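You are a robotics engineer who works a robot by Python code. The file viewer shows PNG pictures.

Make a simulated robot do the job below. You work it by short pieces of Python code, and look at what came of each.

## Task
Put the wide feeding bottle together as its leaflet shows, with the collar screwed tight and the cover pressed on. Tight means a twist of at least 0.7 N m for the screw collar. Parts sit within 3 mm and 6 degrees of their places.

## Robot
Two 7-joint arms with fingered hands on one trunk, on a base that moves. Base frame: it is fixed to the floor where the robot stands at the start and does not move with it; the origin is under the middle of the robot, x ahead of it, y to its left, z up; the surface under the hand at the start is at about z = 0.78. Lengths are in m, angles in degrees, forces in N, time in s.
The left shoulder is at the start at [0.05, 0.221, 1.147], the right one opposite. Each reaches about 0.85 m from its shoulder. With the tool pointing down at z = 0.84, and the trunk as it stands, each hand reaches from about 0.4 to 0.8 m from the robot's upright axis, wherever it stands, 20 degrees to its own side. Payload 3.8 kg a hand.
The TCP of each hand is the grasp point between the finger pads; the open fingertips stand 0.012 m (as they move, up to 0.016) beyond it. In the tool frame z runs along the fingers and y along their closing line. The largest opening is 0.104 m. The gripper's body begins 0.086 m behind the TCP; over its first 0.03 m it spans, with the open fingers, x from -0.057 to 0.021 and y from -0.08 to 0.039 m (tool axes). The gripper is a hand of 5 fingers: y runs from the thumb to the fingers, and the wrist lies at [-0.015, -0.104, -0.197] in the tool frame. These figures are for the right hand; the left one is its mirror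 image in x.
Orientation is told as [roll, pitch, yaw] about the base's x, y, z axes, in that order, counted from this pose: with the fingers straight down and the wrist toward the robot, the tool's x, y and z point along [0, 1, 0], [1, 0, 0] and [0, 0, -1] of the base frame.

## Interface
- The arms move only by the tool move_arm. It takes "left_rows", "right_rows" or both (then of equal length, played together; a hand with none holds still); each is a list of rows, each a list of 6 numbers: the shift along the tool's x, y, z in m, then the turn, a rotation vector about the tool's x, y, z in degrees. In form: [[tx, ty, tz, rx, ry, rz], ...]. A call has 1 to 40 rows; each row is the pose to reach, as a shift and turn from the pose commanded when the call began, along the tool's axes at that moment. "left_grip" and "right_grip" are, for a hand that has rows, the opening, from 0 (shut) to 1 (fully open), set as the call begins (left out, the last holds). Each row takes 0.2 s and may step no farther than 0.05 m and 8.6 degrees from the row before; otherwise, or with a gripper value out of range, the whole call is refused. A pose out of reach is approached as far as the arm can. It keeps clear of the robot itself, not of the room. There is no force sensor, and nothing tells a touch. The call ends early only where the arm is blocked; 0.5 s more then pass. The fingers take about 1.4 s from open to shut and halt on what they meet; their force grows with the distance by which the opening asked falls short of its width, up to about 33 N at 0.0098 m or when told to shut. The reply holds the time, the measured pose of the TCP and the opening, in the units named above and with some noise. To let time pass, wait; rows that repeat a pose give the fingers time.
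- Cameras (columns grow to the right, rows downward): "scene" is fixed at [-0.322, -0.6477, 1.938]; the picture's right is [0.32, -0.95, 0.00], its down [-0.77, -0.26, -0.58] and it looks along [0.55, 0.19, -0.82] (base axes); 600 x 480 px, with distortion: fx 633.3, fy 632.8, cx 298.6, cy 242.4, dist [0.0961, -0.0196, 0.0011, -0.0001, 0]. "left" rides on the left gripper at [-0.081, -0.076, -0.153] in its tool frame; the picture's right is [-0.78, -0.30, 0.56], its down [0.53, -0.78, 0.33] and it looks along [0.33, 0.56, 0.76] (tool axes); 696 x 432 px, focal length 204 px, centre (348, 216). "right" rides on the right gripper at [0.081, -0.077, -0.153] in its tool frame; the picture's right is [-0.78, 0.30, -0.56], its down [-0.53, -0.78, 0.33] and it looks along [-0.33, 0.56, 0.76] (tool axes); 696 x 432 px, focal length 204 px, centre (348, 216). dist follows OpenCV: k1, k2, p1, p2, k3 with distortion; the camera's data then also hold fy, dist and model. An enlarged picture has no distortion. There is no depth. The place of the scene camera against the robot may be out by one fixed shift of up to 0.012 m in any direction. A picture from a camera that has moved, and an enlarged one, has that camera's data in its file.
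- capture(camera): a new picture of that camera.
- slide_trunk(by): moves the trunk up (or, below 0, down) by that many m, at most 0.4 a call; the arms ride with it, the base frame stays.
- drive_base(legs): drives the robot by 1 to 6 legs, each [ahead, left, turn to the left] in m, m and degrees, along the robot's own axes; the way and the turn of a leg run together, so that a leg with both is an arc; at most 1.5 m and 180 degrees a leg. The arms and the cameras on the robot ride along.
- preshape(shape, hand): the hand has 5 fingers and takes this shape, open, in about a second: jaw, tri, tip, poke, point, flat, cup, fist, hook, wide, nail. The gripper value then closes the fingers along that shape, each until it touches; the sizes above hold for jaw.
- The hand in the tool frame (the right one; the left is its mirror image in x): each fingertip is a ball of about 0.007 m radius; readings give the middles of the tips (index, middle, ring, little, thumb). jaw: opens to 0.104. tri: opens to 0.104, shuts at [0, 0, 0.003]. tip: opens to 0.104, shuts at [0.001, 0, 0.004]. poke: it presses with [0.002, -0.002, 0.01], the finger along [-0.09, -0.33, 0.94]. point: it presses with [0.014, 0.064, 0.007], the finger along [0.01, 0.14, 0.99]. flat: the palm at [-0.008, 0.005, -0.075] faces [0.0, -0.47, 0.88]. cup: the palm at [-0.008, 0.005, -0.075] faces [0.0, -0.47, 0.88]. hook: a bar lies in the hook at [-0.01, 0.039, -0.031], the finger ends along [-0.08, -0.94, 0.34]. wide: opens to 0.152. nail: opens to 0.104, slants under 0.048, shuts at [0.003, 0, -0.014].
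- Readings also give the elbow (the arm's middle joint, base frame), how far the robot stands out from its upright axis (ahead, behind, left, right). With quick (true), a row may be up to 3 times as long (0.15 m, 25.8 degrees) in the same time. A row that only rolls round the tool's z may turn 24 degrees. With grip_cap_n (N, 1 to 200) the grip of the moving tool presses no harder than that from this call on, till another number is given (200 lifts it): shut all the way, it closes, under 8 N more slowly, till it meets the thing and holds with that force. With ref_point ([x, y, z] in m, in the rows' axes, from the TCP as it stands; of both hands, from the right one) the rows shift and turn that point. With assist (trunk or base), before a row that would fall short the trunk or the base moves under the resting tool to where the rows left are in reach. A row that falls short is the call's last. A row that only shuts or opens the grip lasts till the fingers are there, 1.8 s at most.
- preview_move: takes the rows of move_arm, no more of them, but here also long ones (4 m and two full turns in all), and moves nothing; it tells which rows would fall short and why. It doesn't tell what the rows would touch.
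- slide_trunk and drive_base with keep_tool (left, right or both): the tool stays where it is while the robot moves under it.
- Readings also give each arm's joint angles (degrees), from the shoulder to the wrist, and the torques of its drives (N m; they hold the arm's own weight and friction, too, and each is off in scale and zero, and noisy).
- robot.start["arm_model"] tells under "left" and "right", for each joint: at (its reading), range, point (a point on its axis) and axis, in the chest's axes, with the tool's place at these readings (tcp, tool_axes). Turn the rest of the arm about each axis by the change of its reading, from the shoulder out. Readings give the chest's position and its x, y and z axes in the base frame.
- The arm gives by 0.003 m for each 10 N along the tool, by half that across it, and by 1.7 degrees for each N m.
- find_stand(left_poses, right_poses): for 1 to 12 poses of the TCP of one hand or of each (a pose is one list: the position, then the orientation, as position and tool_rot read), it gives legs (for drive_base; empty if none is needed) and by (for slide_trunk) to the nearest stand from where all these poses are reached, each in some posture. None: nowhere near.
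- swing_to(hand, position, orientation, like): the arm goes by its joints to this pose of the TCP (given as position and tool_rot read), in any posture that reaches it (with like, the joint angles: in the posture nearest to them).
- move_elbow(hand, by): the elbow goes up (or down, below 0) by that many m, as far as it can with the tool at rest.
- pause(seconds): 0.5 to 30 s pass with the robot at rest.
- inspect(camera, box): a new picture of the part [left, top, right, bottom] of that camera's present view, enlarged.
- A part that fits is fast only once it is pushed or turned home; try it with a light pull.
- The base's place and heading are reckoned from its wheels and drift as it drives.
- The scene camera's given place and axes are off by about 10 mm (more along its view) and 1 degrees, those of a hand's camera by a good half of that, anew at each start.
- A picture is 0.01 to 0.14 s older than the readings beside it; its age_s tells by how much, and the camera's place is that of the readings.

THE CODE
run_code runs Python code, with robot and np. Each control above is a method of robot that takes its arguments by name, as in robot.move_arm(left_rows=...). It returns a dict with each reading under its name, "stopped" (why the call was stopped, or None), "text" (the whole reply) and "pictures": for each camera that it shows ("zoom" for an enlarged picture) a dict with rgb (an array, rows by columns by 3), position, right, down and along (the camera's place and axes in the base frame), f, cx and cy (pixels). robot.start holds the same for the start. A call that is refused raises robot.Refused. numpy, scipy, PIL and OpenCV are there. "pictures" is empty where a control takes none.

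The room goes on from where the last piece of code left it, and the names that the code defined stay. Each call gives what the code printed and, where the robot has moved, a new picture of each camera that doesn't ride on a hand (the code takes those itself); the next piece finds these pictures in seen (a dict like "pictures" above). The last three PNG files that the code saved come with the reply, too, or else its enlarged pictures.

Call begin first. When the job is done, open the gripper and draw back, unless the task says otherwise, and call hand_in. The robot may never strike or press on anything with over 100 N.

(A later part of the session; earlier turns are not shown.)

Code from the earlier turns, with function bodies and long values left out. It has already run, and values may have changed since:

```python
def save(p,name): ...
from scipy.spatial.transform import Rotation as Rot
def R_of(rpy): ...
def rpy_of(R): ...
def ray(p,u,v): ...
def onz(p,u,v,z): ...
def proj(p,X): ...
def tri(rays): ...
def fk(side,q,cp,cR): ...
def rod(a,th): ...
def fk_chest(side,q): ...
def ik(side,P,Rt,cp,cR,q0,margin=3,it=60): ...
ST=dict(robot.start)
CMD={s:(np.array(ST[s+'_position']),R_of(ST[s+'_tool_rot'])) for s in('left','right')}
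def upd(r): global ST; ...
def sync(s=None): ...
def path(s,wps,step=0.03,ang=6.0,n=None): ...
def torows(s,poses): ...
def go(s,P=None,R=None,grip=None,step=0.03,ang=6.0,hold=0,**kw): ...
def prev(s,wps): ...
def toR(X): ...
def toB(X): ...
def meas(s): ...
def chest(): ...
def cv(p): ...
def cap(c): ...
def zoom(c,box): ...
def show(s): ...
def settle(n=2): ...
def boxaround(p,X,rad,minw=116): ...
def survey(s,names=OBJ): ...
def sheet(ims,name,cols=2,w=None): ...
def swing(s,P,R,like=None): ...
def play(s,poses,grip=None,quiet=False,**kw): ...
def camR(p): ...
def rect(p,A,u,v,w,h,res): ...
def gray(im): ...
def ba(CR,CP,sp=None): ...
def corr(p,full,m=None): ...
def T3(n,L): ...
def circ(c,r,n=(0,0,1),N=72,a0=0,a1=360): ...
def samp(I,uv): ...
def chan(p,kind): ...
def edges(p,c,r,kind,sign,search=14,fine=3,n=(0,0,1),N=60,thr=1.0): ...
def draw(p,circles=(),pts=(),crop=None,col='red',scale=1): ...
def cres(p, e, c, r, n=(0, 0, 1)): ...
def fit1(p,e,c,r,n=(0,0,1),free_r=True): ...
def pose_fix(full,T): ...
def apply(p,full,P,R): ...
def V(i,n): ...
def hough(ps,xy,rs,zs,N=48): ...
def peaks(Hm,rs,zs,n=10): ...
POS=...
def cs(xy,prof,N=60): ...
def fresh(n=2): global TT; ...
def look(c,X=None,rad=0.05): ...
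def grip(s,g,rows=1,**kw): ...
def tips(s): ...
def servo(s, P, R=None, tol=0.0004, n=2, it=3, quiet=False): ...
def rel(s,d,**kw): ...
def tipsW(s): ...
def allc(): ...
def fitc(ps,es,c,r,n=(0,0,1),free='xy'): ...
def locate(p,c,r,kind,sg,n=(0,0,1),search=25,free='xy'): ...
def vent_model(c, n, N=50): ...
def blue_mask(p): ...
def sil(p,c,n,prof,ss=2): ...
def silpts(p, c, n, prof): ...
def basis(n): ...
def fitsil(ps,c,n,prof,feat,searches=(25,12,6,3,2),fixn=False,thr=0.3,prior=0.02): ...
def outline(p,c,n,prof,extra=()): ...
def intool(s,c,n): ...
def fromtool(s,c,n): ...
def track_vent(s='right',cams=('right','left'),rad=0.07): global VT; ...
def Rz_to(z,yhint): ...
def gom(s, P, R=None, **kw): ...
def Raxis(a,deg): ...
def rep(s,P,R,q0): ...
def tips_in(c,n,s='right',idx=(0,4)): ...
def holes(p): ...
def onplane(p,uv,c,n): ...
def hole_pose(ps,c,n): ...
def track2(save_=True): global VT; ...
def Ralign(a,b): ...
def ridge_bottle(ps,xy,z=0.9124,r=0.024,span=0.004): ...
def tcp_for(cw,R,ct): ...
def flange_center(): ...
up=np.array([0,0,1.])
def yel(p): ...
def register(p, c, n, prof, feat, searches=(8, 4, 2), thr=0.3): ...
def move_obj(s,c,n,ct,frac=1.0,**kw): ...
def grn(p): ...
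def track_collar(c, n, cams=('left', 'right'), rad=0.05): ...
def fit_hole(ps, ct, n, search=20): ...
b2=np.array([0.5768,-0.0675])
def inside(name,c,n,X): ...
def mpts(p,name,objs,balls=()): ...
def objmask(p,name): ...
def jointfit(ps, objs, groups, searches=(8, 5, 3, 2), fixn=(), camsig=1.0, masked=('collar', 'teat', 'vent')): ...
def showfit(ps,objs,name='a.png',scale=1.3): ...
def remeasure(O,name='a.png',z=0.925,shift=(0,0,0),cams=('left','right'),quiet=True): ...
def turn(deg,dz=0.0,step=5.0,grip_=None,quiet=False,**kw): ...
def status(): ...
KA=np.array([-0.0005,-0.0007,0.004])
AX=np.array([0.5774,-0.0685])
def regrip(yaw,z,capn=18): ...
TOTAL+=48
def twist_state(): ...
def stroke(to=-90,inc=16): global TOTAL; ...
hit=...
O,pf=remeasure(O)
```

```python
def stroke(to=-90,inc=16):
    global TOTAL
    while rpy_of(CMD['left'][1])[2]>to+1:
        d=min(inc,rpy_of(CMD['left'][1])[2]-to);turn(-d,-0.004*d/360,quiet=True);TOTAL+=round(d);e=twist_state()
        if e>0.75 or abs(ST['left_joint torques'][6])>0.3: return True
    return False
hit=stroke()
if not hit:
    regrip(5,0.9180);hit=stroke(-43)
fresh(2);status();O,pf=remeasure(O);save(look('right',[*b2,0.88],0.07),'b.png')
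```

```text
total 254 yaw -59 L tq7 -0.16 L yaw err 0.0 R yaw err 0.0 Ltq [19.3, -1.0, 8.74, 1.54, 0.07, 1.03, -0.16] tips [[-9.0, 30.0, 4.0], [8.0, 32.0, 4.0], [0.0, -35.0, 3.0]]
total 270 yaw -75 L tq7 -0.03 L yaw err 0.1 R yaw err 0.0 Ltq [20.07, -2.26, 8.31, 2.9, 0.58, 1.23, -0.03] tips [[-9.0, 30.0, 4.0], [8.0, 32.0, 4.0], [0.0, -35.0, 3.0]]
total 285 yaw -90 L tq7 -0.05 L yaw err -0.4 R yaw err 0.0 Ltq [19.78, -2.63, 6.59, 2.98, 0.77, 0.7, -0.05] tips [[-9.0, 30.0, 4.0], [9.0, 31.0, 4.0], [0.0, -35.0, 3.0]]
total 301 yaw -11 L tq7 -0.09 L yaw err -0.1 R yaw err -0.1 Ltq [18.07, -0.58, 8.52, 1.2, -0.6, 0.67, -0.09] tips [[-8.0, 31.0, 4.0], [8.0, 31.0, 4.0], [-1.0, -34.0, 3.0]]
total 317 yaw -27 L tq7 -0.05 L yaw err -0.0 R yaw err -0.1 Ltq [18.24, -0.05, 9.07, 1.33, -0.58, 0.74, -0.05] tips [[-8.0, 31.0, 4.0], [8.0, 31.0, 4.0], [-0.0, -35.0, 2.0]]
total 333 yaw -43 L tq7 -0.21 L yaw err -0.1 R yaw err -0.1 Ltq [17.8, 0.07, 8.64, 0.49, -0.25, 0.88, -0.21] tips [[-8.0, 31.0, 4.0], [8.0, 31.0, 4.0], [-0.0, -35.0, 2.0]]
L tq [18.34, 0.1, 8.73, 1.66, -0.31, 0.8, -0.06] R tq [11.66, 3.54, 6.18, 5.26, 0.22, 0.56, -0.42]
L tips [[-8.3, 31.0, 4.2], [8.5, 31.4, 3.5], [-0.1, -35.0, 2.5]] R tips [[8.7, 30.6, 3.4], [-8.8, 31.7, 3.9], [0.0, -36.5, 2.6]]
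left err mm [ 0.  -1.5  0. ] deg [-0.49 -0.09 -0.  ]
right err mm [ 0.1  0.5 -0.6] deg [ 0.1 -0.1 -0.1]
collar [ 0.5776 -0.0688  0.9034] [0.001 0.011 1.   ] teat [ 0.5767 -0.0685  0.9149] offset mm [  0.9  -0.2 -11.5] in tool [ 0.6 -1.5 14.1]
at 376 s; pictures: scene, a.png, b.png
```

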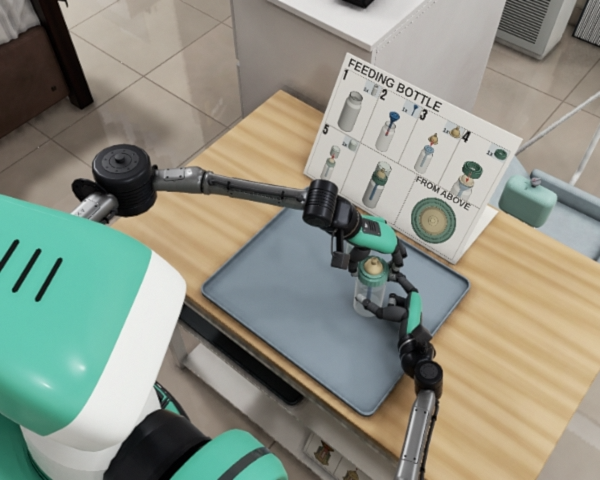

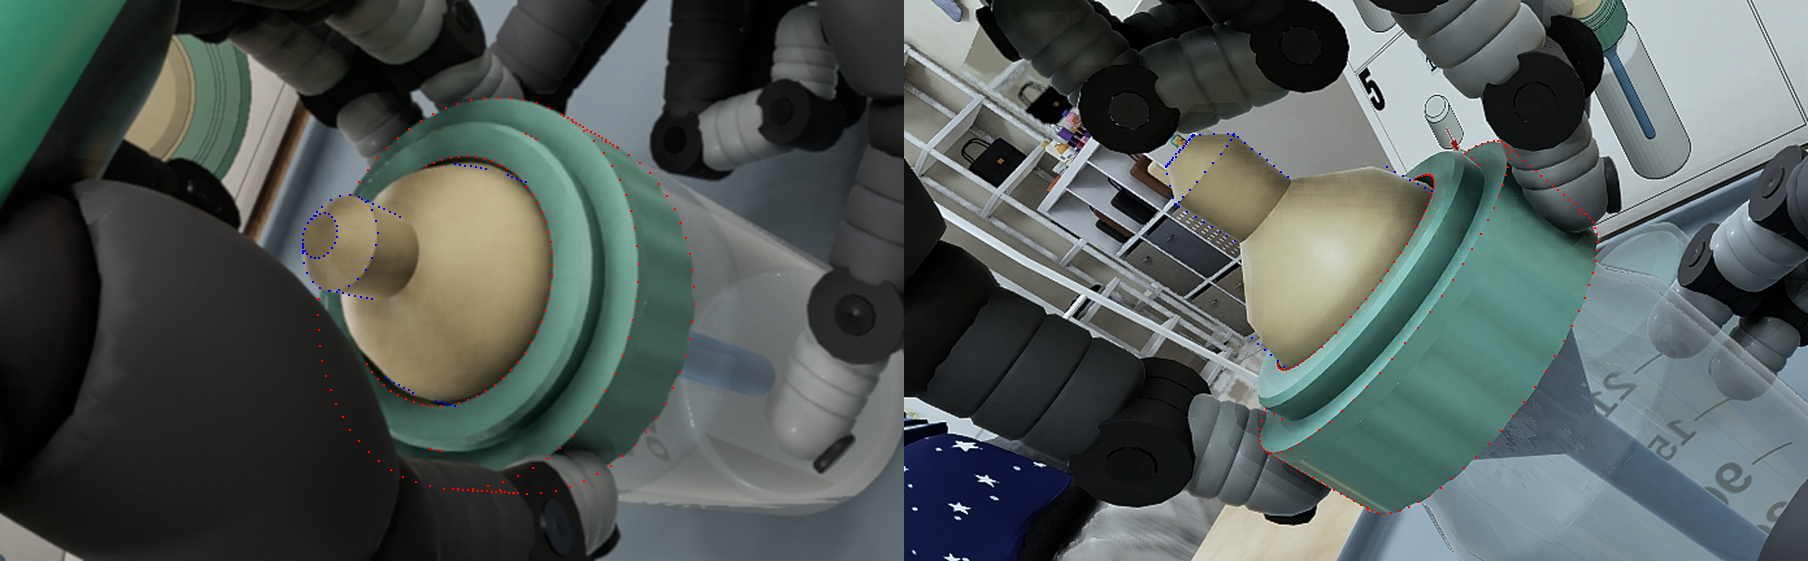

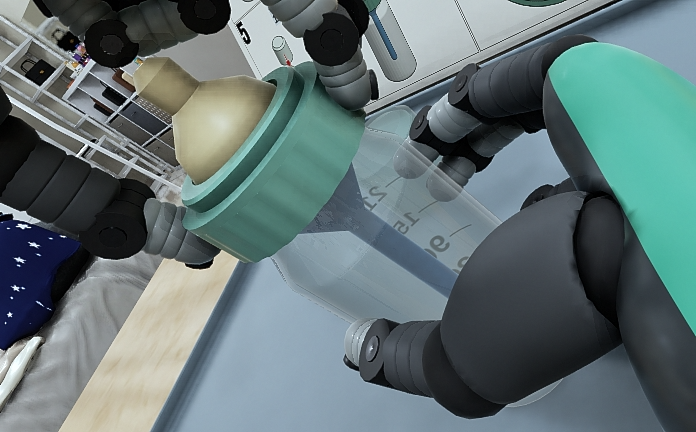

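```python
hit=stroke(inc=12)
if not hit:
    regrip(5,0.9170,capn=25);hit=stroke(-43,inc=12)
fresh(2);status();O,pf=remeasure(O);save(look('right',[*b2,0.88],0.07),'b.png')
```

```text
total 345 yaw -55 L tq7 -0.11 L yaw err -0.0 R yaw err -0.1 Ltq [18.25, 0.01, 8.48, 1.43, -0.04, 0.8, -0.11] tips [[-9.0, 31.0, 4.0], [7.0, 33.0, 4.0], [1.0, -34.0, 4.0]]
total 357 yaw -67 L tq7 0.01 L yaw err -0.0 R yaw err -0.1 Ltq [19.07, -0.62, 8.4, 1.88, 0.21, 0.9, 0.01] tips [[-9.0, 31.0, 4.0], [8.0, 31.0, 4.0], [-0.0, -35.0, 3.0]]
total 369 yaw -79 L tq7 0.05 L yaw err -0.0 R yaw err -0.1 Ltq [19.37, -0.41, 7.82, 2.7, 0.4, 0.88, 0.05] tips [[-9.0, 31.0, 4.0], [8.0, 31.0, 4.0], [-0.0, -35.0, 3.0]]
total 380 yaw -90 L tq7 -0.08 L yaw err 0.2 R yaw err -0.1 Ltq [20.2, 0.51, 7.16, 2.23, 0.16, 0.94, -0.08] tips [[-9.0, 31.0, 4.0], [8.0, 31.0, 4.0], [-2.0, -36.0, 3.0]]
total 392 yaw -7 L tq7 -0.09 L yaw err 0.0 R yaw err -0.1 Ltq [16.61, -0.65, 7.45, 0.84, -0.5, 0.55, -0.09] tips [[-10.0, 32.0, 4.0], [9.0, 32.0, 4.0], [-1.0, -34.0, 2.0]]
total 404 yaw -19 L tq7 -0.18 L yaw err -0.1 R yaw err -0.1 Ltq [16.97, 0.18, 7.32, 1.04, -0.48, 0.54, -0.18] tips [[-10.0, 31.0, 3.0], [9.0, 32.0, 4.0], [-1.0, -34.0, 2.0]]
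total 416 yaw -31 L tq7 -0.04 L yaw err -0.0 R yaw err -0.1 Ltq [17.76, -0.88, 8.65, 1.68, -0.37, 0.89, -0.04] tips [[-10.0, 31.0, 3.0], [9.0, 32.0, 4.0], [0.0, -34.0, 3.0]]
total 428 yaw -43 L tq7 -0.1 L yaw err 0.1 R yaw err -0.1 Ltq [18.08, -0.24, 9.13, 0.45, -0.34, 1.13, -0.1] tips [[-10.0, 31.0, 3.0], [9.0, 32.0, 4.0], [0.0, -34.0, 3.0]]
L tq [18.73, -0.17, 9.41, 1.25, -0.35, 1.2, -0.04] R tq [11.93, 3.37, 5.87, 6.17, 0.4, 0.28, -0.45]
L tips [[-10.0, 31.1, 3.2], [9.3, 31.8, 3.9], [0.1, -34.3, 3.2]] R tips [[8.7, 30.6, 3.4], [-8.0, 30.2, 3.5], [1.5, -36.1, 3.2]]
left err mm [ 0.4 -1.9  0.7] deg [-0.07  0.07  0.2 ]
right err mm [ 0.6  0.  -0. ] deg [ 0.1 -0.1 -0.1]
collar [ 0.5783 -0.0696  0.9026] [0.003 0.004 1.   ] teat [ 0.5776 -0.0696  0.9152] offset mm [  0.7   0.  -12.6] in tool [ 0.5 -0.9 14.6]
at 396 s; pictures: scene, a.png, b.png
```

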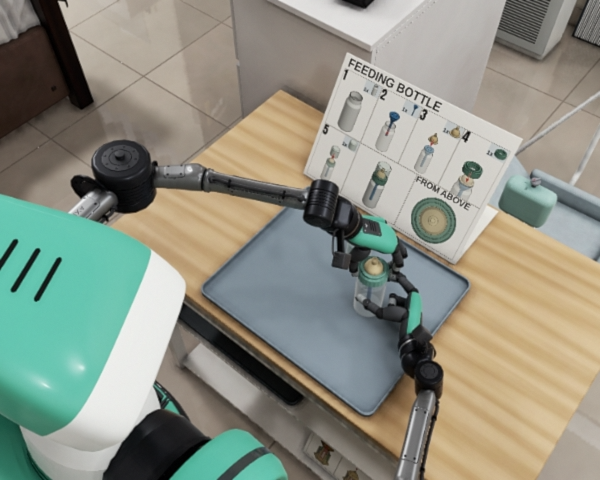

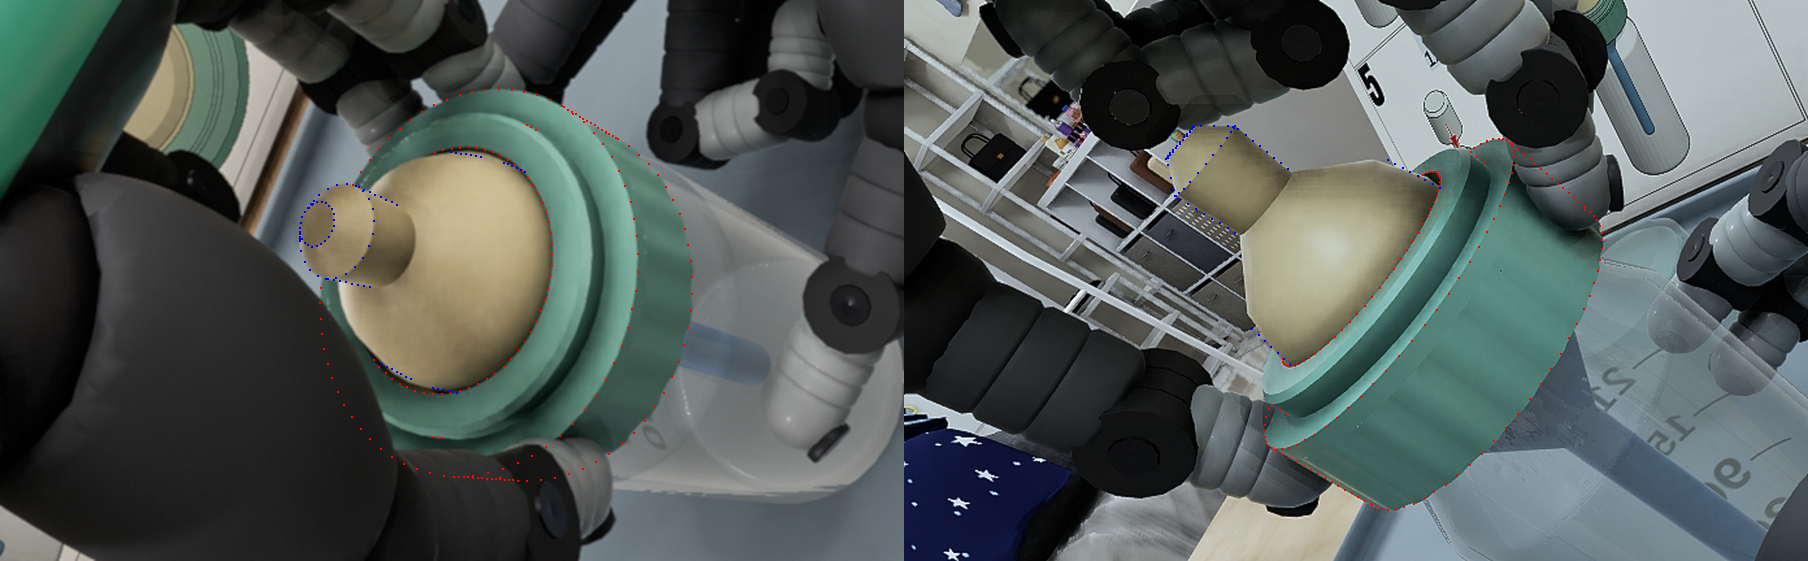

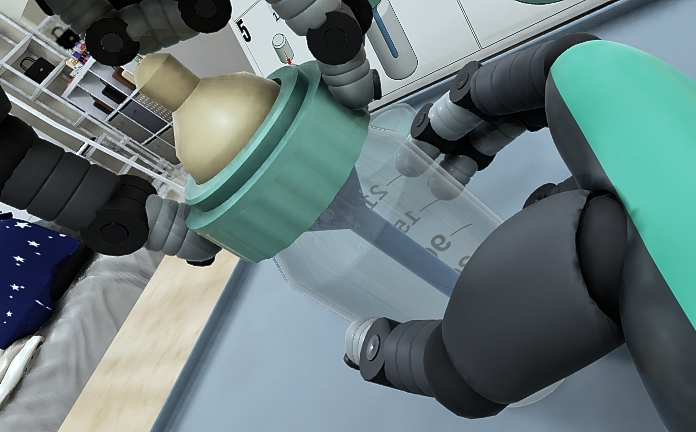

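```python
hit=stroke(inc=10)
if not hit:
    regrip(5,0.9148,capn=25);hit=stroke(-60,inc=8)
fresh(2);status();O,pf=remeasure(O);save(look('right',[*b2,0.88],0.07),'b.png')
```

```text
total 438 yaw -53 L tq7 -0.1 L yaw err 0.1 R yaw err -0.1 Ltq [18.68, -0.79, 9.12, 1.22, -0.2, 1.05, -0.1] tips [[-10.0, 31.0, 3.0], [9.0, 32.0, 4.0], [0.0, -34.0, 3.0]]
total 448 yaw -63 L tq7 -0.08 L yaw err -0.2 R yaw err -0.1 Ltq [18.75, -1.42, 8.59, 1.82, 0.27, 1.07, -0.08] tips [[-9.0, 31.0, 4.0], [9.0, 32.0, 4.0], [-0.0, -35.0, 3.0]]
total 458 yaw -73 L tq7 -0.05 L yaw err -0.1 R yaw err -0.1 Ltq [18.08, -2.19, 7.62, 2.18, 0.47, 0.78, -0.05] tips [[-9.0, 31.0, 4.0], [9.0, 31.0, 4.0], [-0.0, -35.0, 3.0]]
total 468 yaw -83 L tq7 -0.08 L yaw err -0.1 R yaw err -0.1 Ltq [19.4, -0.76, 7.35, 1.98, 0.51, 0.49, -0.08] tips [[-9.0, 31.0, 4.0], [9.0, 31.0, 4.0], [0.0, -35.0, 3.0]]
total 475 yaw -90 L tq7 -0.04 L yaw err 0.1 R yaw err -0.1 Ltq [19.85, -2.47, 7.41, 2.4, 0.82, 0.53, -0.04] tips [[-9.0, 31.0, 4.0], [9.0, 31.0, 4.0], [0.0, -35.0, 3.0]]
total 483 yaw -3 L tq7 -0.16 L yaw err -0.2 R yaw err -0.1 Ltq [18.29, 0.8, 8.9, -0.15, -1.16, 0.72, -0.16] tips [[-8.0, 32.0, 4.0], [10.0, 33.0, 5.0], [-2.0, -34.0, 4.0]]
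total 491 yaw -11 L tq7 -0.17 L yaw err 0.1 R yaw err -0.1 Ltq [17.45, 1.2, 7.69, -0.73, -1.26, 0.56, -0.17] tips [[-8.0, 32.0, 4.0], [10.0, 33.0, 5.0], [-2.0, -34.0, 4.0]]
total 499 yaw -19 L tq7 -0.19 L yaw err 0.1 R yaw err -0.1 Ltq [17.38, 1.38, 8.06, -0.23, -1.12, 0.54, -0.19] tips [[-8.0, 32.0, 4.0], [10.0, 33.0, 5.0], [0.0, -34.0, 3.0]]
total 507 yaw -27 L tq7 -0.16 L yaw err 0.0 R yaw err -0.2 Ltq [18.83, 0.56, 9.02, -0.74, -1.14, 0.64, -0.16] tips [[-8.0, 32.0, 4.0], [10.0, 33.0, 5.0], [0.0, -34.0, 3.0]]
total 515 yaw -35 L tq7 -0.32 L yaw err 0.1 R yaw err -0.3 Ltq [16.29, 0.8, 7.56, -0.44, -0.8, 0.97, -0.32] tips [[-8.0, 32.0, 4.0], [10.0, 33.0, 5.0], [0.0, -34.0, 3.0]]
L tq [17.75, 0.23, 7.28, -0.08, -0.87, 0.77, -0.2] R tq [10.45, 2.83, 5.06, 6.5, 0.36, -0.34, -0.49]
L tips [[-8.6, 32.9, 4.1], [7.4, 32.9, 3.6], [0.0, -34.1, 2.9]] R tips [[8.7, 30.6, 3.4], [-9.2, 31.1, 3.6], [1.4, -35.7, 2.9]]
left err mm [ 0.9 -0.7  0.2] deg [-0.05  0.1   0.15]
right err mm [ 0.9 -0.2  0.2] deg [ 0.1 -0.  -0.3]
collar [ 0.5794 -0.0681  0.9014] [0.002 0.008 1.   ] teat [ 0.5787 -0.0678  0.9149] offset mm [  0.7  -0.3 -13.5] in tool [ 1.1 -0.4 13.2]
at 413 s; pictures: scene, a.png, b.png
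```

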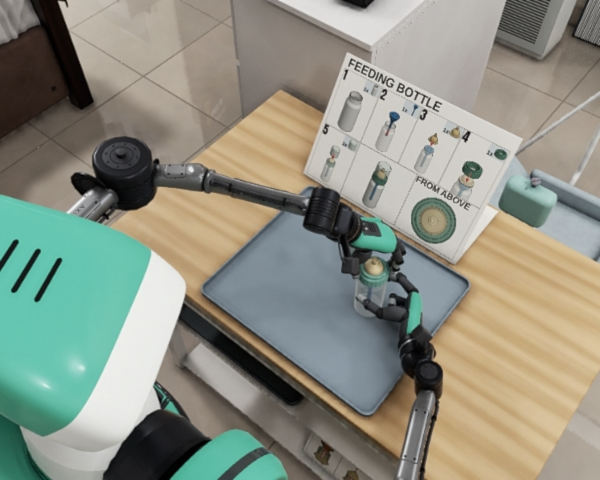

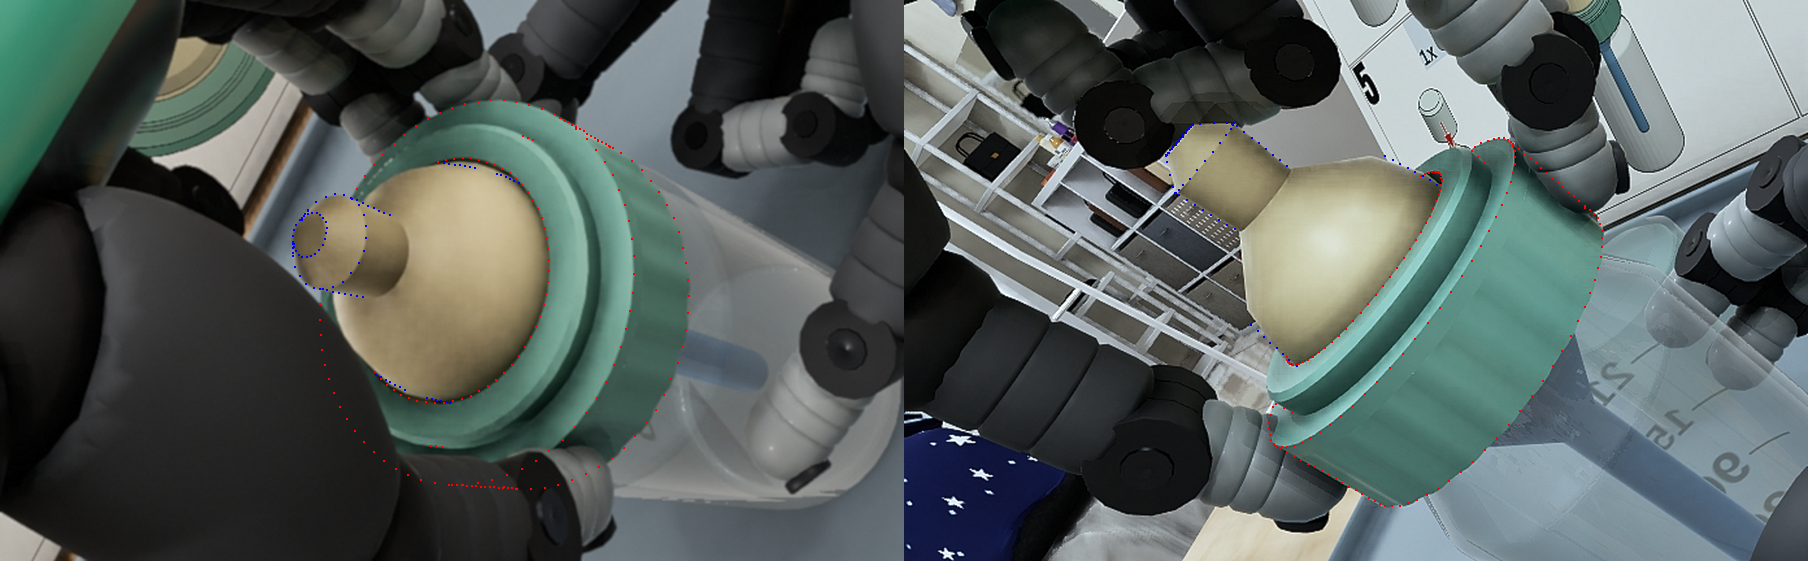

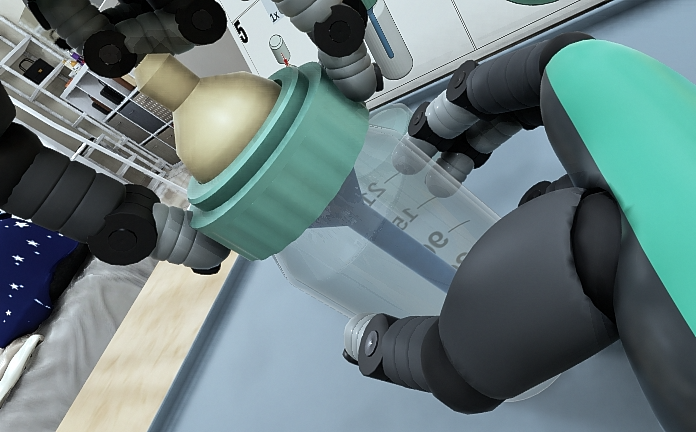

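```python
def avg(n=4):
    acc=[]
    for i in range(n):
        upd(robot.pause(seconds=0.5))
        acc.append(np.r_[ST['left_joint torques'],ST['right_joint torques'],[np.degrees(Rot.from_matrix(meas(s)[1]@CMD[s][1].T).as_rotvec())[2] for s in('left','right')]])
    a=np.mean(acc,0);print('total',TOTAL,'yaw',round(rpy_of(CMD['left'][1])[2]),'L',a[:7].round(2),'R',a[7:14].round(2),'yaw err L,R',a[14:].round(2),'tips',(tips('left')[[0,1,4]]*1000).round(0).tolist(),(tips('right')[[0,1,4]]*1000).round(0).tolist());return a
grip('left',0.0,grip_cap_n=200);a=avg();LOG=[];imgs=[]
for i in range(4):
    turn(-5,-0.00005,step=2.5,quiet=True);TOTAL+=5;a=avg(3);LOG.append((TOTAL,a))
    TT={s:meas(s) for s in('left','right')};imgs.append(zoom('right',[250,100,450,300])['rgb'])
    if a[14]>1.2: break
fresh(1);O,pf=remeasure(O);save(look('right',[*b2,0.88],0.07),'b.png')
```

```text
total 515 yaw -35 L [17.95  0.56  8.19 -0.38 -0.84  0.92 -0.24] R [10.82  2.68  5.17  6.59  0.3  -0.4  -0.55] yaw err L,R [ 0.2 -0.4] tips [[-9.0, 32.0, 4.0], [8.0, 33.0, 4.0], [-0.0, -33.0, 3.0]] [[9.0, 31.0, 3.0], [-9.0, 31.0, 4.0], [1.0, -36.0, 3.0]]
total 520 yaw -40 L [18.08  0.45  7.87  0.23 -0.7   0.98 -0.29] R [11.48  2.46  5.02  6.33  0.39 -0.39 -0.53] yaw err L,R [ 0.4  -0.43] tips [[-9.0, 32.0, 4.0], [9.0, 33.0, 4.0], [-0.0, -33.0, 3.0]] [[9.0, 31.0, 3.0], [-9.0, 31.0, 4.0], [1.0, -36.0, 3.0]]
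total 525 yaw -45 L [17.67 -1.19  7.98  1.08 -0.25  1.24 -0.26] R [11.83  2.33  5.41  6.67  0.44 -0.16 -0.49] yaw err L,R [ 0.5 -0.5] tips [[-8.0, 32.0, 5.0], [10.0, 32.0, 4.0], [-1.0, -33.0, 4.0]] [[9.0, 31.0, 3.0], [-9.0, 31.0, 4.0], [1.0, -36.0, 3.0]]
total 530 yaw -50 L [19.09 -0.76  9.15  1.3  -0.37  1.57 -0.33] R [11.36  2.6   5.31  6.5   0.34 -0.38 -0.55] yaw err L,R [ 0.67 -0.73] tips [[-9.0, 32.0, 4.0], [10.0, 32.0, 4.0], [0.0, -33.0, 3.0]] [[9.0, 31.0, 3.0], [-9.0, 31.0, 4.0], [1.0, -36.0, 3.0]]
total 535 yaw -55 L [19.21 -1.22  8.88  1.2  -0.33  1.75 -0.46] R [11.48  2.25  5.07  6.8   0.4  -0.64 -0.57] yaw err L,R [ 0.9 -1. ] tips [[-9.0, 32.0, 4.0], [10.0, 32.0, 4.0], [0.0, -33.0, 3.0]] [[11.0, 31.0, 4.0], [-7.0, 32.0, 4.0], [1.0, -36.0, 3.0]]
collar [ 0.5787 -0.0703  0.9021] [0.002 0.002 1.   ] teat [ 0.5779 -0.0705  0.9156] offset mm [  0.8   0.2 -13.5] in tool [ 0.8 -0.1 12.3]
at 425 s; pictures: scene, a.png, b.png
```

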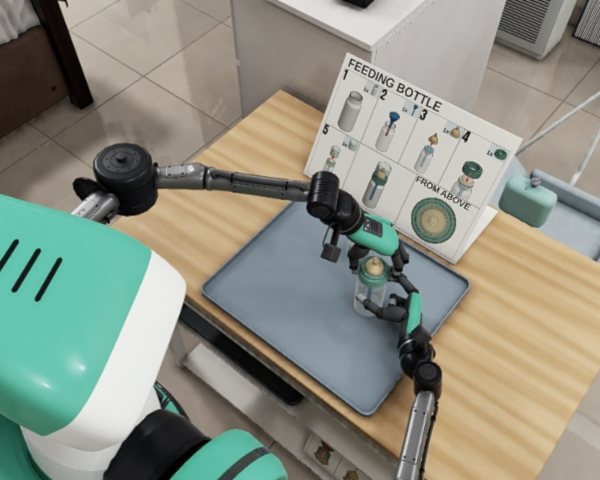

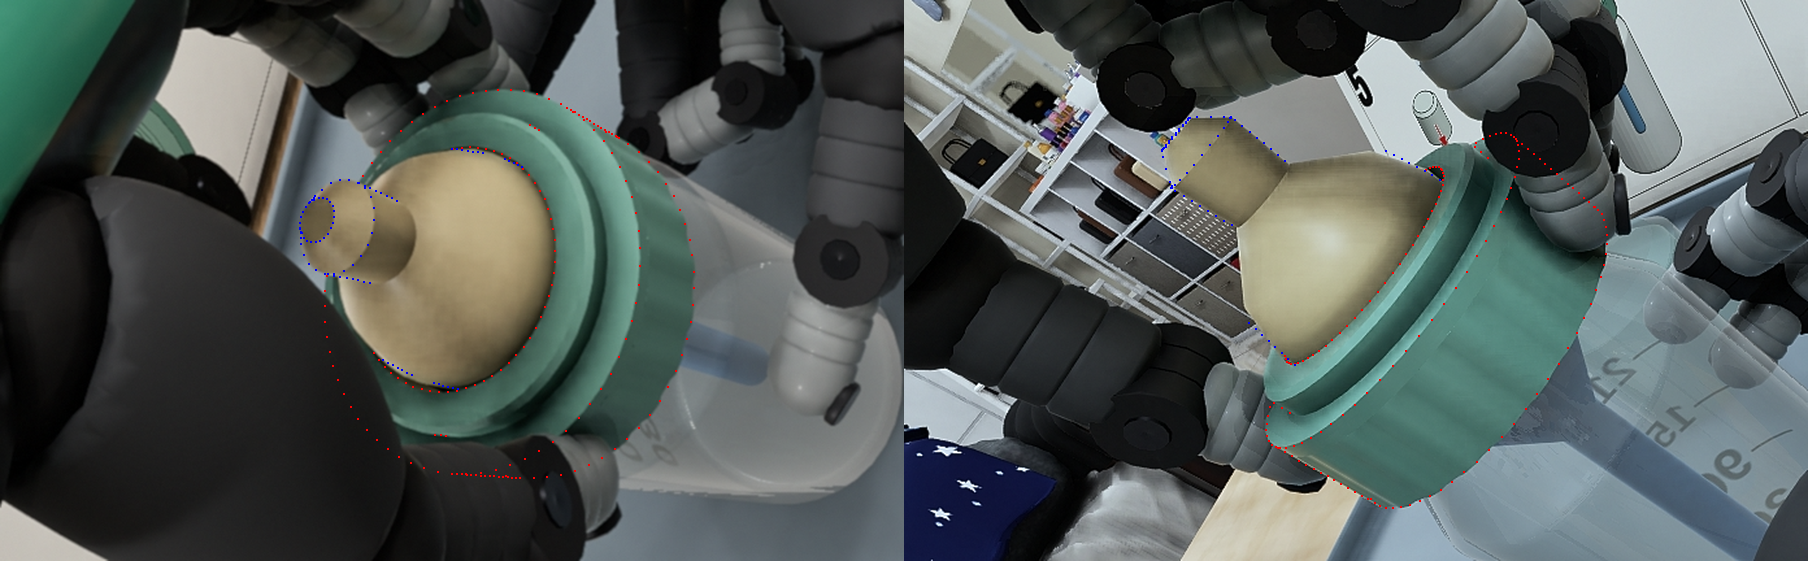

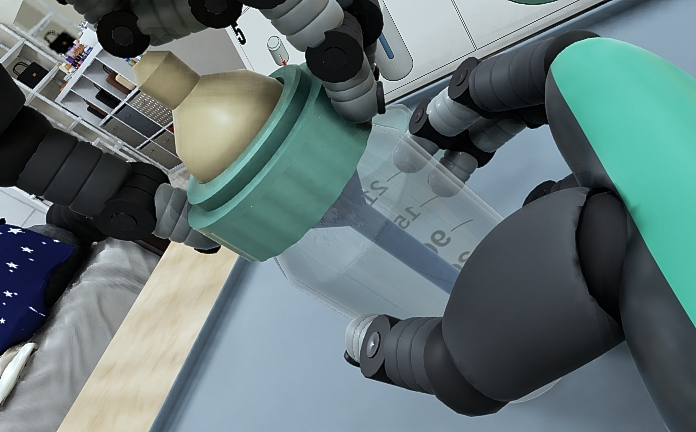

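```python
for i in range(6):
    turn(-4,-0.00004,step=2,quiet=True);TOTAL+=4;a=avg(3);LOG.append((TOTAL,a))
    if (a[14]-a[15])/2>1.7: break
fresh(1);O,pf=remeasure(O);save(look('right',[*b2,0.88],0.07),'b.png')
```

```text
total 539 yaw -59 L [19.36 -1.95  9.16  1.39 -0.21  1.92 -0.54] R [11.48  1.74  4.59  7.41  0.41 -0.91 -0.61] yaw err L,R [ 0.9 -1.2] tips [[-8.0, 33.0, 4.0], [9.0, 32.0, 5.0], [-1.0, -34.0, 3.0]] [[11.0, 31.0, 4.0], [-7.0, 32.0, 4.0], [1.0, -36.0, 3.0]]
total 543 yaw -63 L [18.93 -0.88  8.4   1.7  -0.04  1.2  -0.6 ] R [12.11  2.64  5.67  6.9   0.45 -0.52 -0.51] yaw err L,R [ 1.1  -1.17] tips [[-8.0, 32.0, 5.0], [9.0, 32.0, 5.0], [-1.0, -32.0, 3.0]] [[11.0, 31.0, 4.0], [-8.0, 30.0, 3.0], [1.0, -36.0, 3.0]]
total 547 yaw -67 L [19.09 -2.03  8.34  2.26  0.13  1.22 -0.7 ] R [11.42  1.95  5.3   6.97  0.45 -0.65 -0.56] yaw err L,R [ 1.23 -1.4 ] tips [[-7.0, 32.0, 4.0], [9.0, 32.0, 5.0], [-2.0, -33.0, 4.0]] [[9.0, 31.0, 5.0], [-9.0, 30.0, 3.0], [1.0, -36.0, 3.0]]
total 551 yaw -71 L [17.62 -1.1   7.24  2.32  0.17  0.41 -0.81] R [12.24  2.8   5.86  6.69  0.52 -0.34 -0.45] yaw err L,R [ 1.5  -1.53] tips [[-7.0, 32.0, 4.0], [9.0, 32.0, 5.0], [-2.0, -33.0, 4.0]] [[9.0, 30.0, 4.0], [-9.0, 30.0, 3.0], [1.0, -37.0, 3.0]]
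total 555 yaw -75 L [17.6  -0.95  6.72  2.41  0.15 -0.01 -0.8 ] R [13.08  3.13  6.63  6.7   0.63 -0.15 -0.45] yaw err L,R [ 1.67 -1.7 ] tips [[-7.0, 32.0, 4.0], [9.0, 32.0, 5.0], [-2.0, -33.0, 4.0]] [[9.0, 30.0, 4.0], [-8.0, 29.0, 4.0], [1.0, -37.0, 3.0]]
total 559 yaw -79 L [17.64 -2.15  6.98  3.05  0.43 -0.02 -0.81] R [12.58  2.59  6.35  6.8   0.57 -0.4  -0.48] yaw err L,R [ 1.8 -1.8] tips [[-10.0, 31.0, 3.0], [9.0, 32.0, 5.0], [-2.0, -32.0, 3.0]] [[9.0, 30.0, 4.0], [-8.0, 29.0, 4.0], [1.0, -37.0, 3.0]]
collar [ 0.5779 -0.0704  0.9013] [0.001 0.006 1.   ] teat [ 0.5769 -0.0702  0.9148] offset mm [  1.   -0.2 -13.5] in tool [ 1.2  1.5 13.6]
at 440 s; pictures: scene, a.png, b.png
```

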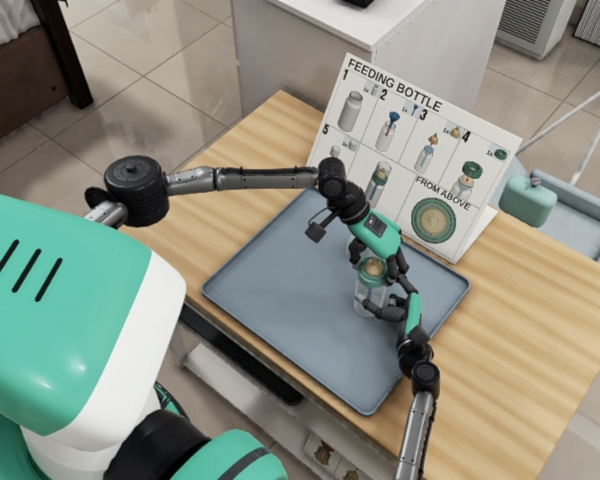

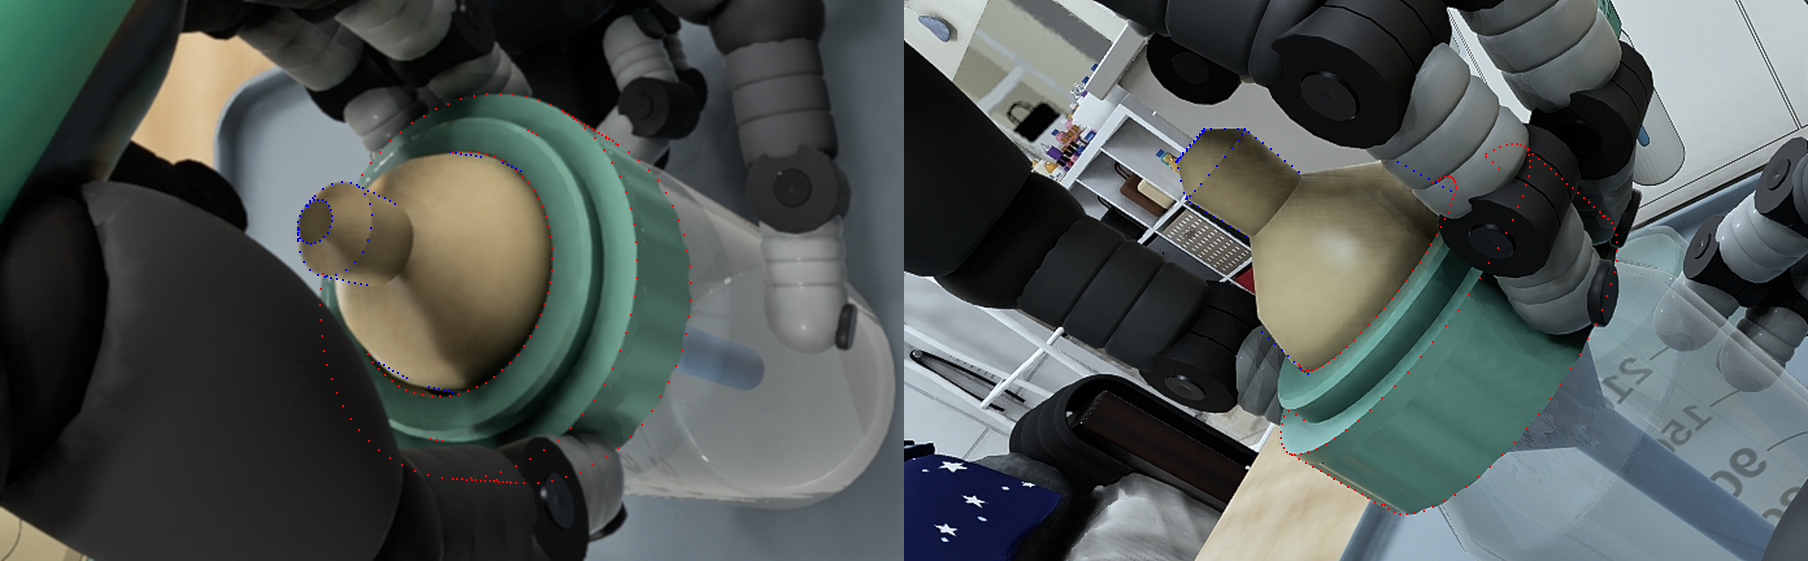

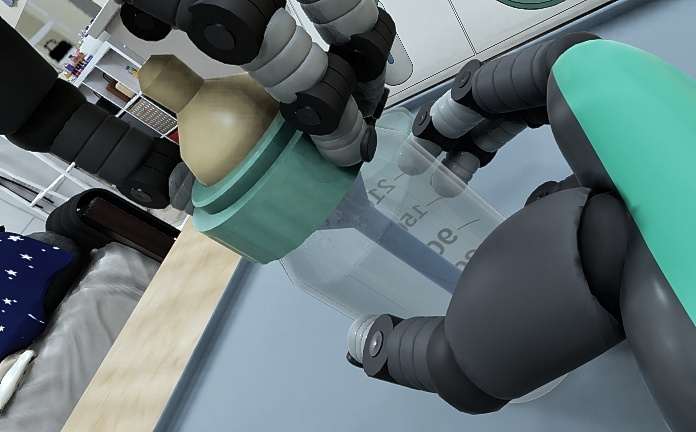

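```python
turn(4,0,step=2,quiet=True);a=avg(2)
AX=np.array([0.5777,-0.0685])
regrip(-25,0.9148,capn=200);a=avg(3)
ims=[look('right',[*b2,0.90],0.055)['rgb']]
for i in range(5):
    turn(-2,0,step=1,quiet=True);a=avg(3)
    if (a[14]-a[15])/2>1.45: break
fresh(1);ims.append(look('right',[*b2,0.90],0.055)['rgb']);sheet(ims,'a.png')
```

```text
total 559 yaw -75 L [18.22 -0.44  6.68  1.58 -0.12  0.34 -0.75] R [12.58  3.05  6.19  6.91  0.6  -0.44 -0.5 ] yaw err L,R [ 1.  -1.4] tips [[-10.0, 31.0, 3.0], [9.0, 32.0, 5.0], [0.0, -33.0, 3.0]] [[9.0, 30.0, 4.0], [-8.0, 29.0, 4.0], [1.0, -37.0, 3.0]]
total 559 yaw -25 L [17.93 -0.46  8.37  0.53 -0.61  0.83 -0.06] R [10.41  3.12  5.58  5.3   0.28  0.18 -0.45] yaw err L,R [-0.17 -0.07] tips [[-10.0, 32.0, 4.0], [10.0, 31.0, 3.0], [-1.0, -33.0, 2.0]] [[8.0, 30.0, 4.0], [-9.0, 31.0, 4.0], [-0.0, -35.0, 3.0]]
total 559 yaw -27 L [17.39 -0.34  7.75  0.58 -0.55  0.84 -0.09] R [10.56  3.41  5.22  5.49  0.23  0.09 -0.42] yaw err L,R [ 0.4 -0.2] tips [[-10.0, 32.0, 4.0], [10.0, 31.0, 3.0], [-1.0, -34.0, 3.0]] [[8.0, 30.0, 4.0], [-9.0, 31.0, 4.0], [-0.0, -35.0, 3.0]]
total 559 yaw -29 L [17.38 -0.3   7.58  0.34 -0.71  0.87 -0.3 ] R [11.29  3.59  5.14  5.91  0.21 -0.13 -0.5 ] yaw err L,R [ 0.27 -0.37] tips [[-10.0, 32.0, 4.0], [10.0, 31.0, 3.0], [-2.0, -33.0, 3.0]] [[9.0, 31.0, 4.0], [-9.0, 31.0, 4.0], [-0.0, -35.0, 3.0]]
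total 559 yaw -31 L [17.78 -0.01  7.72  0.3  -0.83  0.9  -0.43] R [10.7   3.45  5.39  5.99  0.27 -0.42 -0.53] yaw err L,R [ 0.57 -0.7 ] tips [[-10.0, 32.0, 4.0], [10.0, 32.0, 3.0], [-2.0, -33.0, 3.0]] [[9.0, 31.0, 4.0], [-9.0, 31.0, 4.0], [-0.0, -35.0, 3.0]]
total 559 yaw -33 L [17.78 -0.13  7.88  0.54 -0.73  0.85 -0.65] R [10.96  3.52  5.65  5.86  0.37 -0.31 -0.45] yaw err L,R [ 0.9 -1.1] tips [[-10.0, 32.0, 4.0], [9.0, 32.0, 4.0], [-2.0, -33.0, 3.0]] [[9.0, 31.0, 4.0], [-9.0, 30.0, 3.0], [1.0, -36.0, 3.0]]
total 559 yaw -35 L [17.55 -0.09  7.41  0.63 -0.74  1.01 -0.69] R [11.91  2.91  5.81  7.04  0.57 -0.61 -0.55] yaw err L,R [ 1.3 -1.3] tips [[-10.0, 32.0, 4.0], [9.0, 32.0, 4.0], [0.0, -33.0, 3.0]] [[9.0, 31.0, 4.0], [-7.0, 30.0, 3.0], [1.0, -36.0, 3.0]]
at 463 s; pictures: scene, a.png
```

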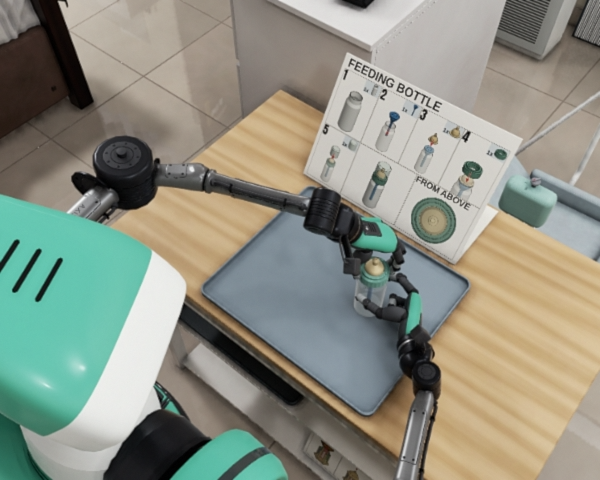

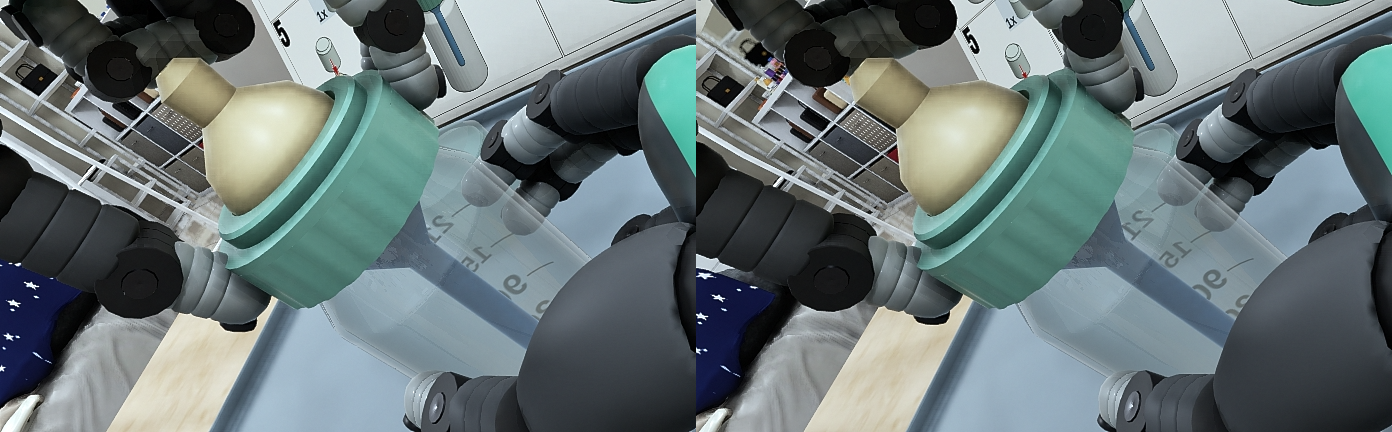

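```python
for i in range(3):
    turn(-2,0,step=1,quiet=True);a=avg(3)
    if (a[14]-a[15])/2>1.8: break
turn(7,0,step=2,quiet=True);a=avg(2)
grip('left',0.78)
rel('left',[0,0,0.075],step=0.015)
cx=POS['cover'];Rc_=R_of([0,0,-45])
go('left',[0.64,0.06,0.99],Rc_);fresh(3)
cov=np.array([*cx,0.7847])
ps=[look(k,[*cx,0.81],0.05) for k in('left','scene','right')]
showfit(ps,dict(cover=(cov,up)),scale=1)
```

```text
total 559 yaw -37 L [17.43 -0.15  7.36  0.6  -0.86  0.97 -0.82] R [10.62  3.84  5.18  5.79  0.25 -0.71 -0.49] yaw err L,R [ 1.5 -1.5] tips [[-10.0, 32.0, 4.0], [9.0, 32.0, 4.0], [-1.0, -33.0, 3.0]] [[8.0, 31.0, 4.0], [-10.0, 30.0, 3.0], [1.0, -36.0, 3.0]]
total 559 yaw -39 L [17.92 -0.5   7.8   0.66 -0.77  1.01 -0.96] R [11.03  3.7   5.24  6.05  0.25 -0.72 -0.56] yaw err L,R [ 1.5 -1.7] tips [[-8.0, 32.0, 4.0], [9.0, 32.0, 4.0], [-0.0, -34.0, 3.0]] [[8.0, 31.0, 4.0], [-10.0, 30.0, 3.0], [1.0, -36.0, 3.0]]
total 559 yaw -41 L [17.06 -0.52  7.32  1.29 -0.45  0.8  -0.98] R [12.37  3.46  6.34  6.17  0.33 -0.31 -0.61] yaw err L,R [ 2.1 -1.9] tips [[-8.0, 32.0, 4.0], [9.0, 32.0, 4.0], [-2.0, -33.0, 2.0]] [[9.0, 30.0, 5.0], [-8.0, 30.0, 2.0], [0.0, -37.0, 3.0]]
total 559 yaw -34 L [18.16  0.9   7.09 -0.12 -0.89  0.62 -0.76] R [11.76  3.28  6.06  6.4   0.42 -0.5  -0.62] yaw err L,R [ 1.3 -1.3] tips [[-9.0, 32.0, 3.0], [9.0, 32.0, 4.0], [1.0, -33.0, 2.0]] [[9.0, 31.0, 4.0], [-8.0, 30.0, 2.0], [-0.0, -36.0, 4.0]]
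left t 475.2 p [ 0.5785 -0.0691  0.9899] rpy [  0.    0.2 -34.1] open 0.0814 err mm [-0.1 -0.6  0.1] deg [ 0.1  0.2 -0.1] q [104.8, 18.0, -91.8, 82.5, 75.8, -60.0, 35.7] elb [0.33 0.29 1.18] 
left t 476.8 p [0.6408 0.0581 0.99  ] rpy [ -0.1   0.2 -45.2] open 0.0814 err mm [ 0.8 -1.9 -0. ] deg [ 0.1  0.2 -0.2] q [100.1, 29.3, -85.3, 71.5, 91.8, -59.1, -3.4] elb [0.32 0.34 1.15]
at 478 s; pictures: scene, a.png
```

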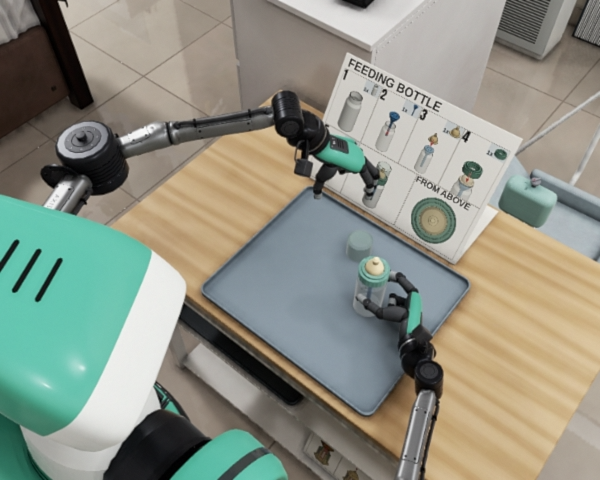

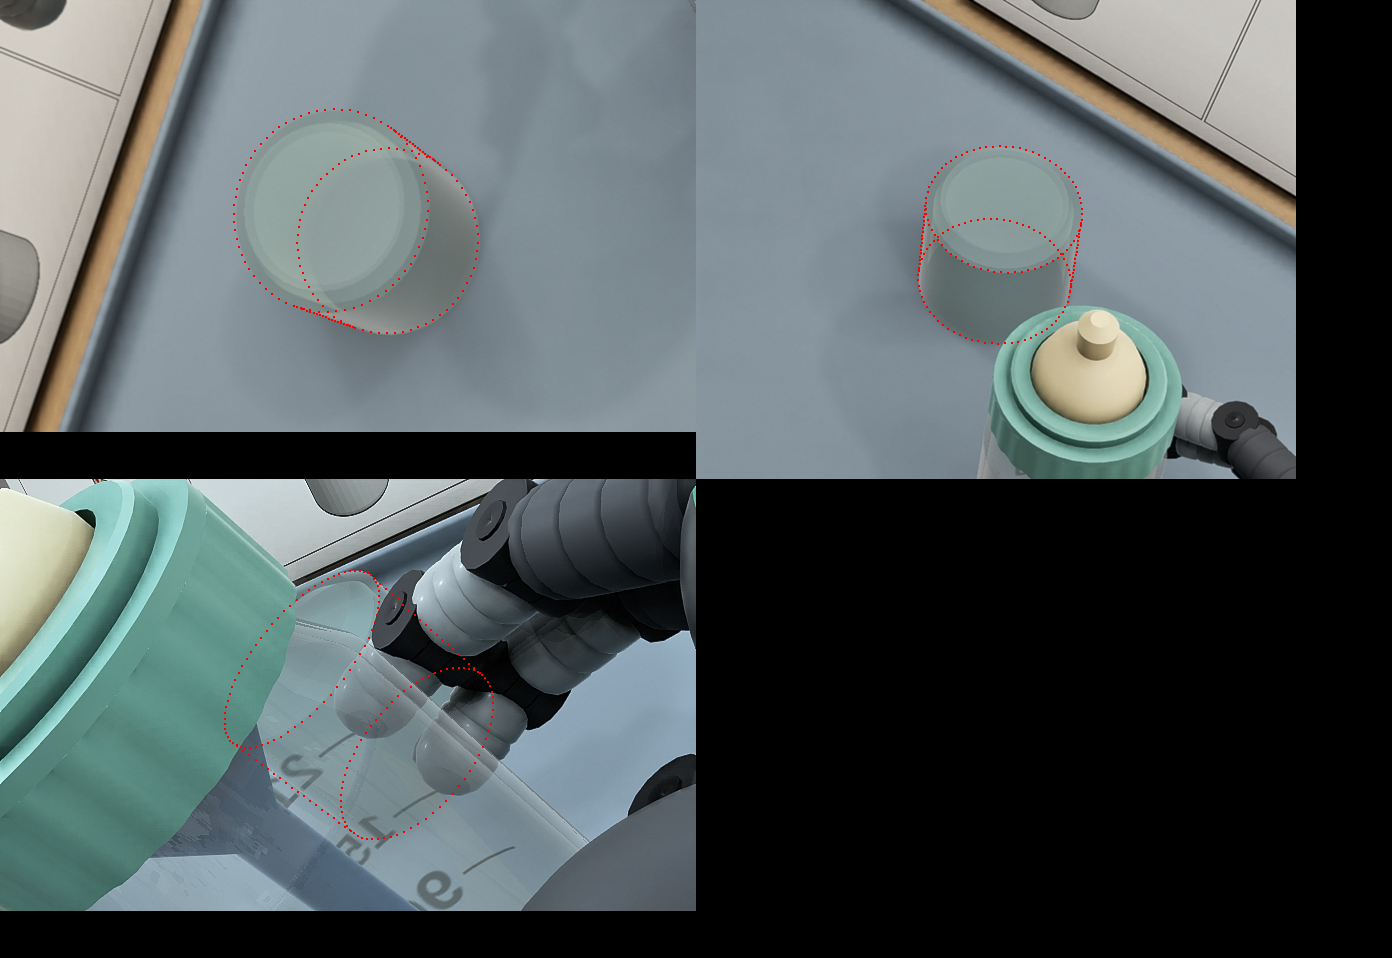

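```python
go('left',[*cx,0.93],Rc_)
go('left',[*cx,0.875],Rc_,step=0.015);fresh(3)
ps=[look(k,[*cx,0.81],0.05) for k in('left','scene')]
def fitcover(ps,c,n=up,fix=True,searches=(8,5,3,2)):
    O1,pf=jointfit(ps,dict(cover=(c,n)),[['cover']],searches=searches,fixn=(0,) if fix else ());return O1,pf
zs=np.array([0.8297]);best=None
p=ps[0]
for dx in np.arange(-3,3.1,0.5):
    for dy in np.arange(-3,3.1,0.5):
        q=cx+np.array([dx,dy])/1000;s=hough([p],q,np.array([0.028]),zs,96)[0,0]+hough([p],q,np.array([0.023]),zs+0.005,96)[0,0]+hough([p],q,np.array([0.028]),zs-0.045,96)[0,0]
        if best is None or s>best[0]: best=(s,q)
print(best,intool('left',np.array([*best[1],0.83]),up))
showfit(ps,dict(cover=(np.array([*best[1],0.7847]),up)),scale=1)
```

```text
left t 479.4 p [0.6756 0.0252 0.9287] rpy [ -0.2   0.3 -45.2] open 0.0814 err mm [ 0.9 -0.8 -1.3] deg [ 0.1  0.4 -0.2] q [94.7, 17.9, -86.8, 55.3, 92.0, -53.6, -9.9] elb [0.33 0.28 1.12] 
left t 480.5 p [0.6741 0.0245 0.8736] rpy [ -0.1   0.3 -45.2] open 0.0814 err mm [-0.6 -1.5 -1.4] deg [ 0.1  0.3 -0.2] q [89.4, 17.1, -87.0, 53.8, 89.7, -49.1, -11.2] elb [0.33 0.28 1.1 ] 
(np.float64(4.1410033347753945), array([0.6737, 0.0255])) (array([ 0.0009, -0.001 ,  0.0442]), array([-0.0017, -0.0035, -1.    ]))
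at 482 s; pictures: scene, a.png
```

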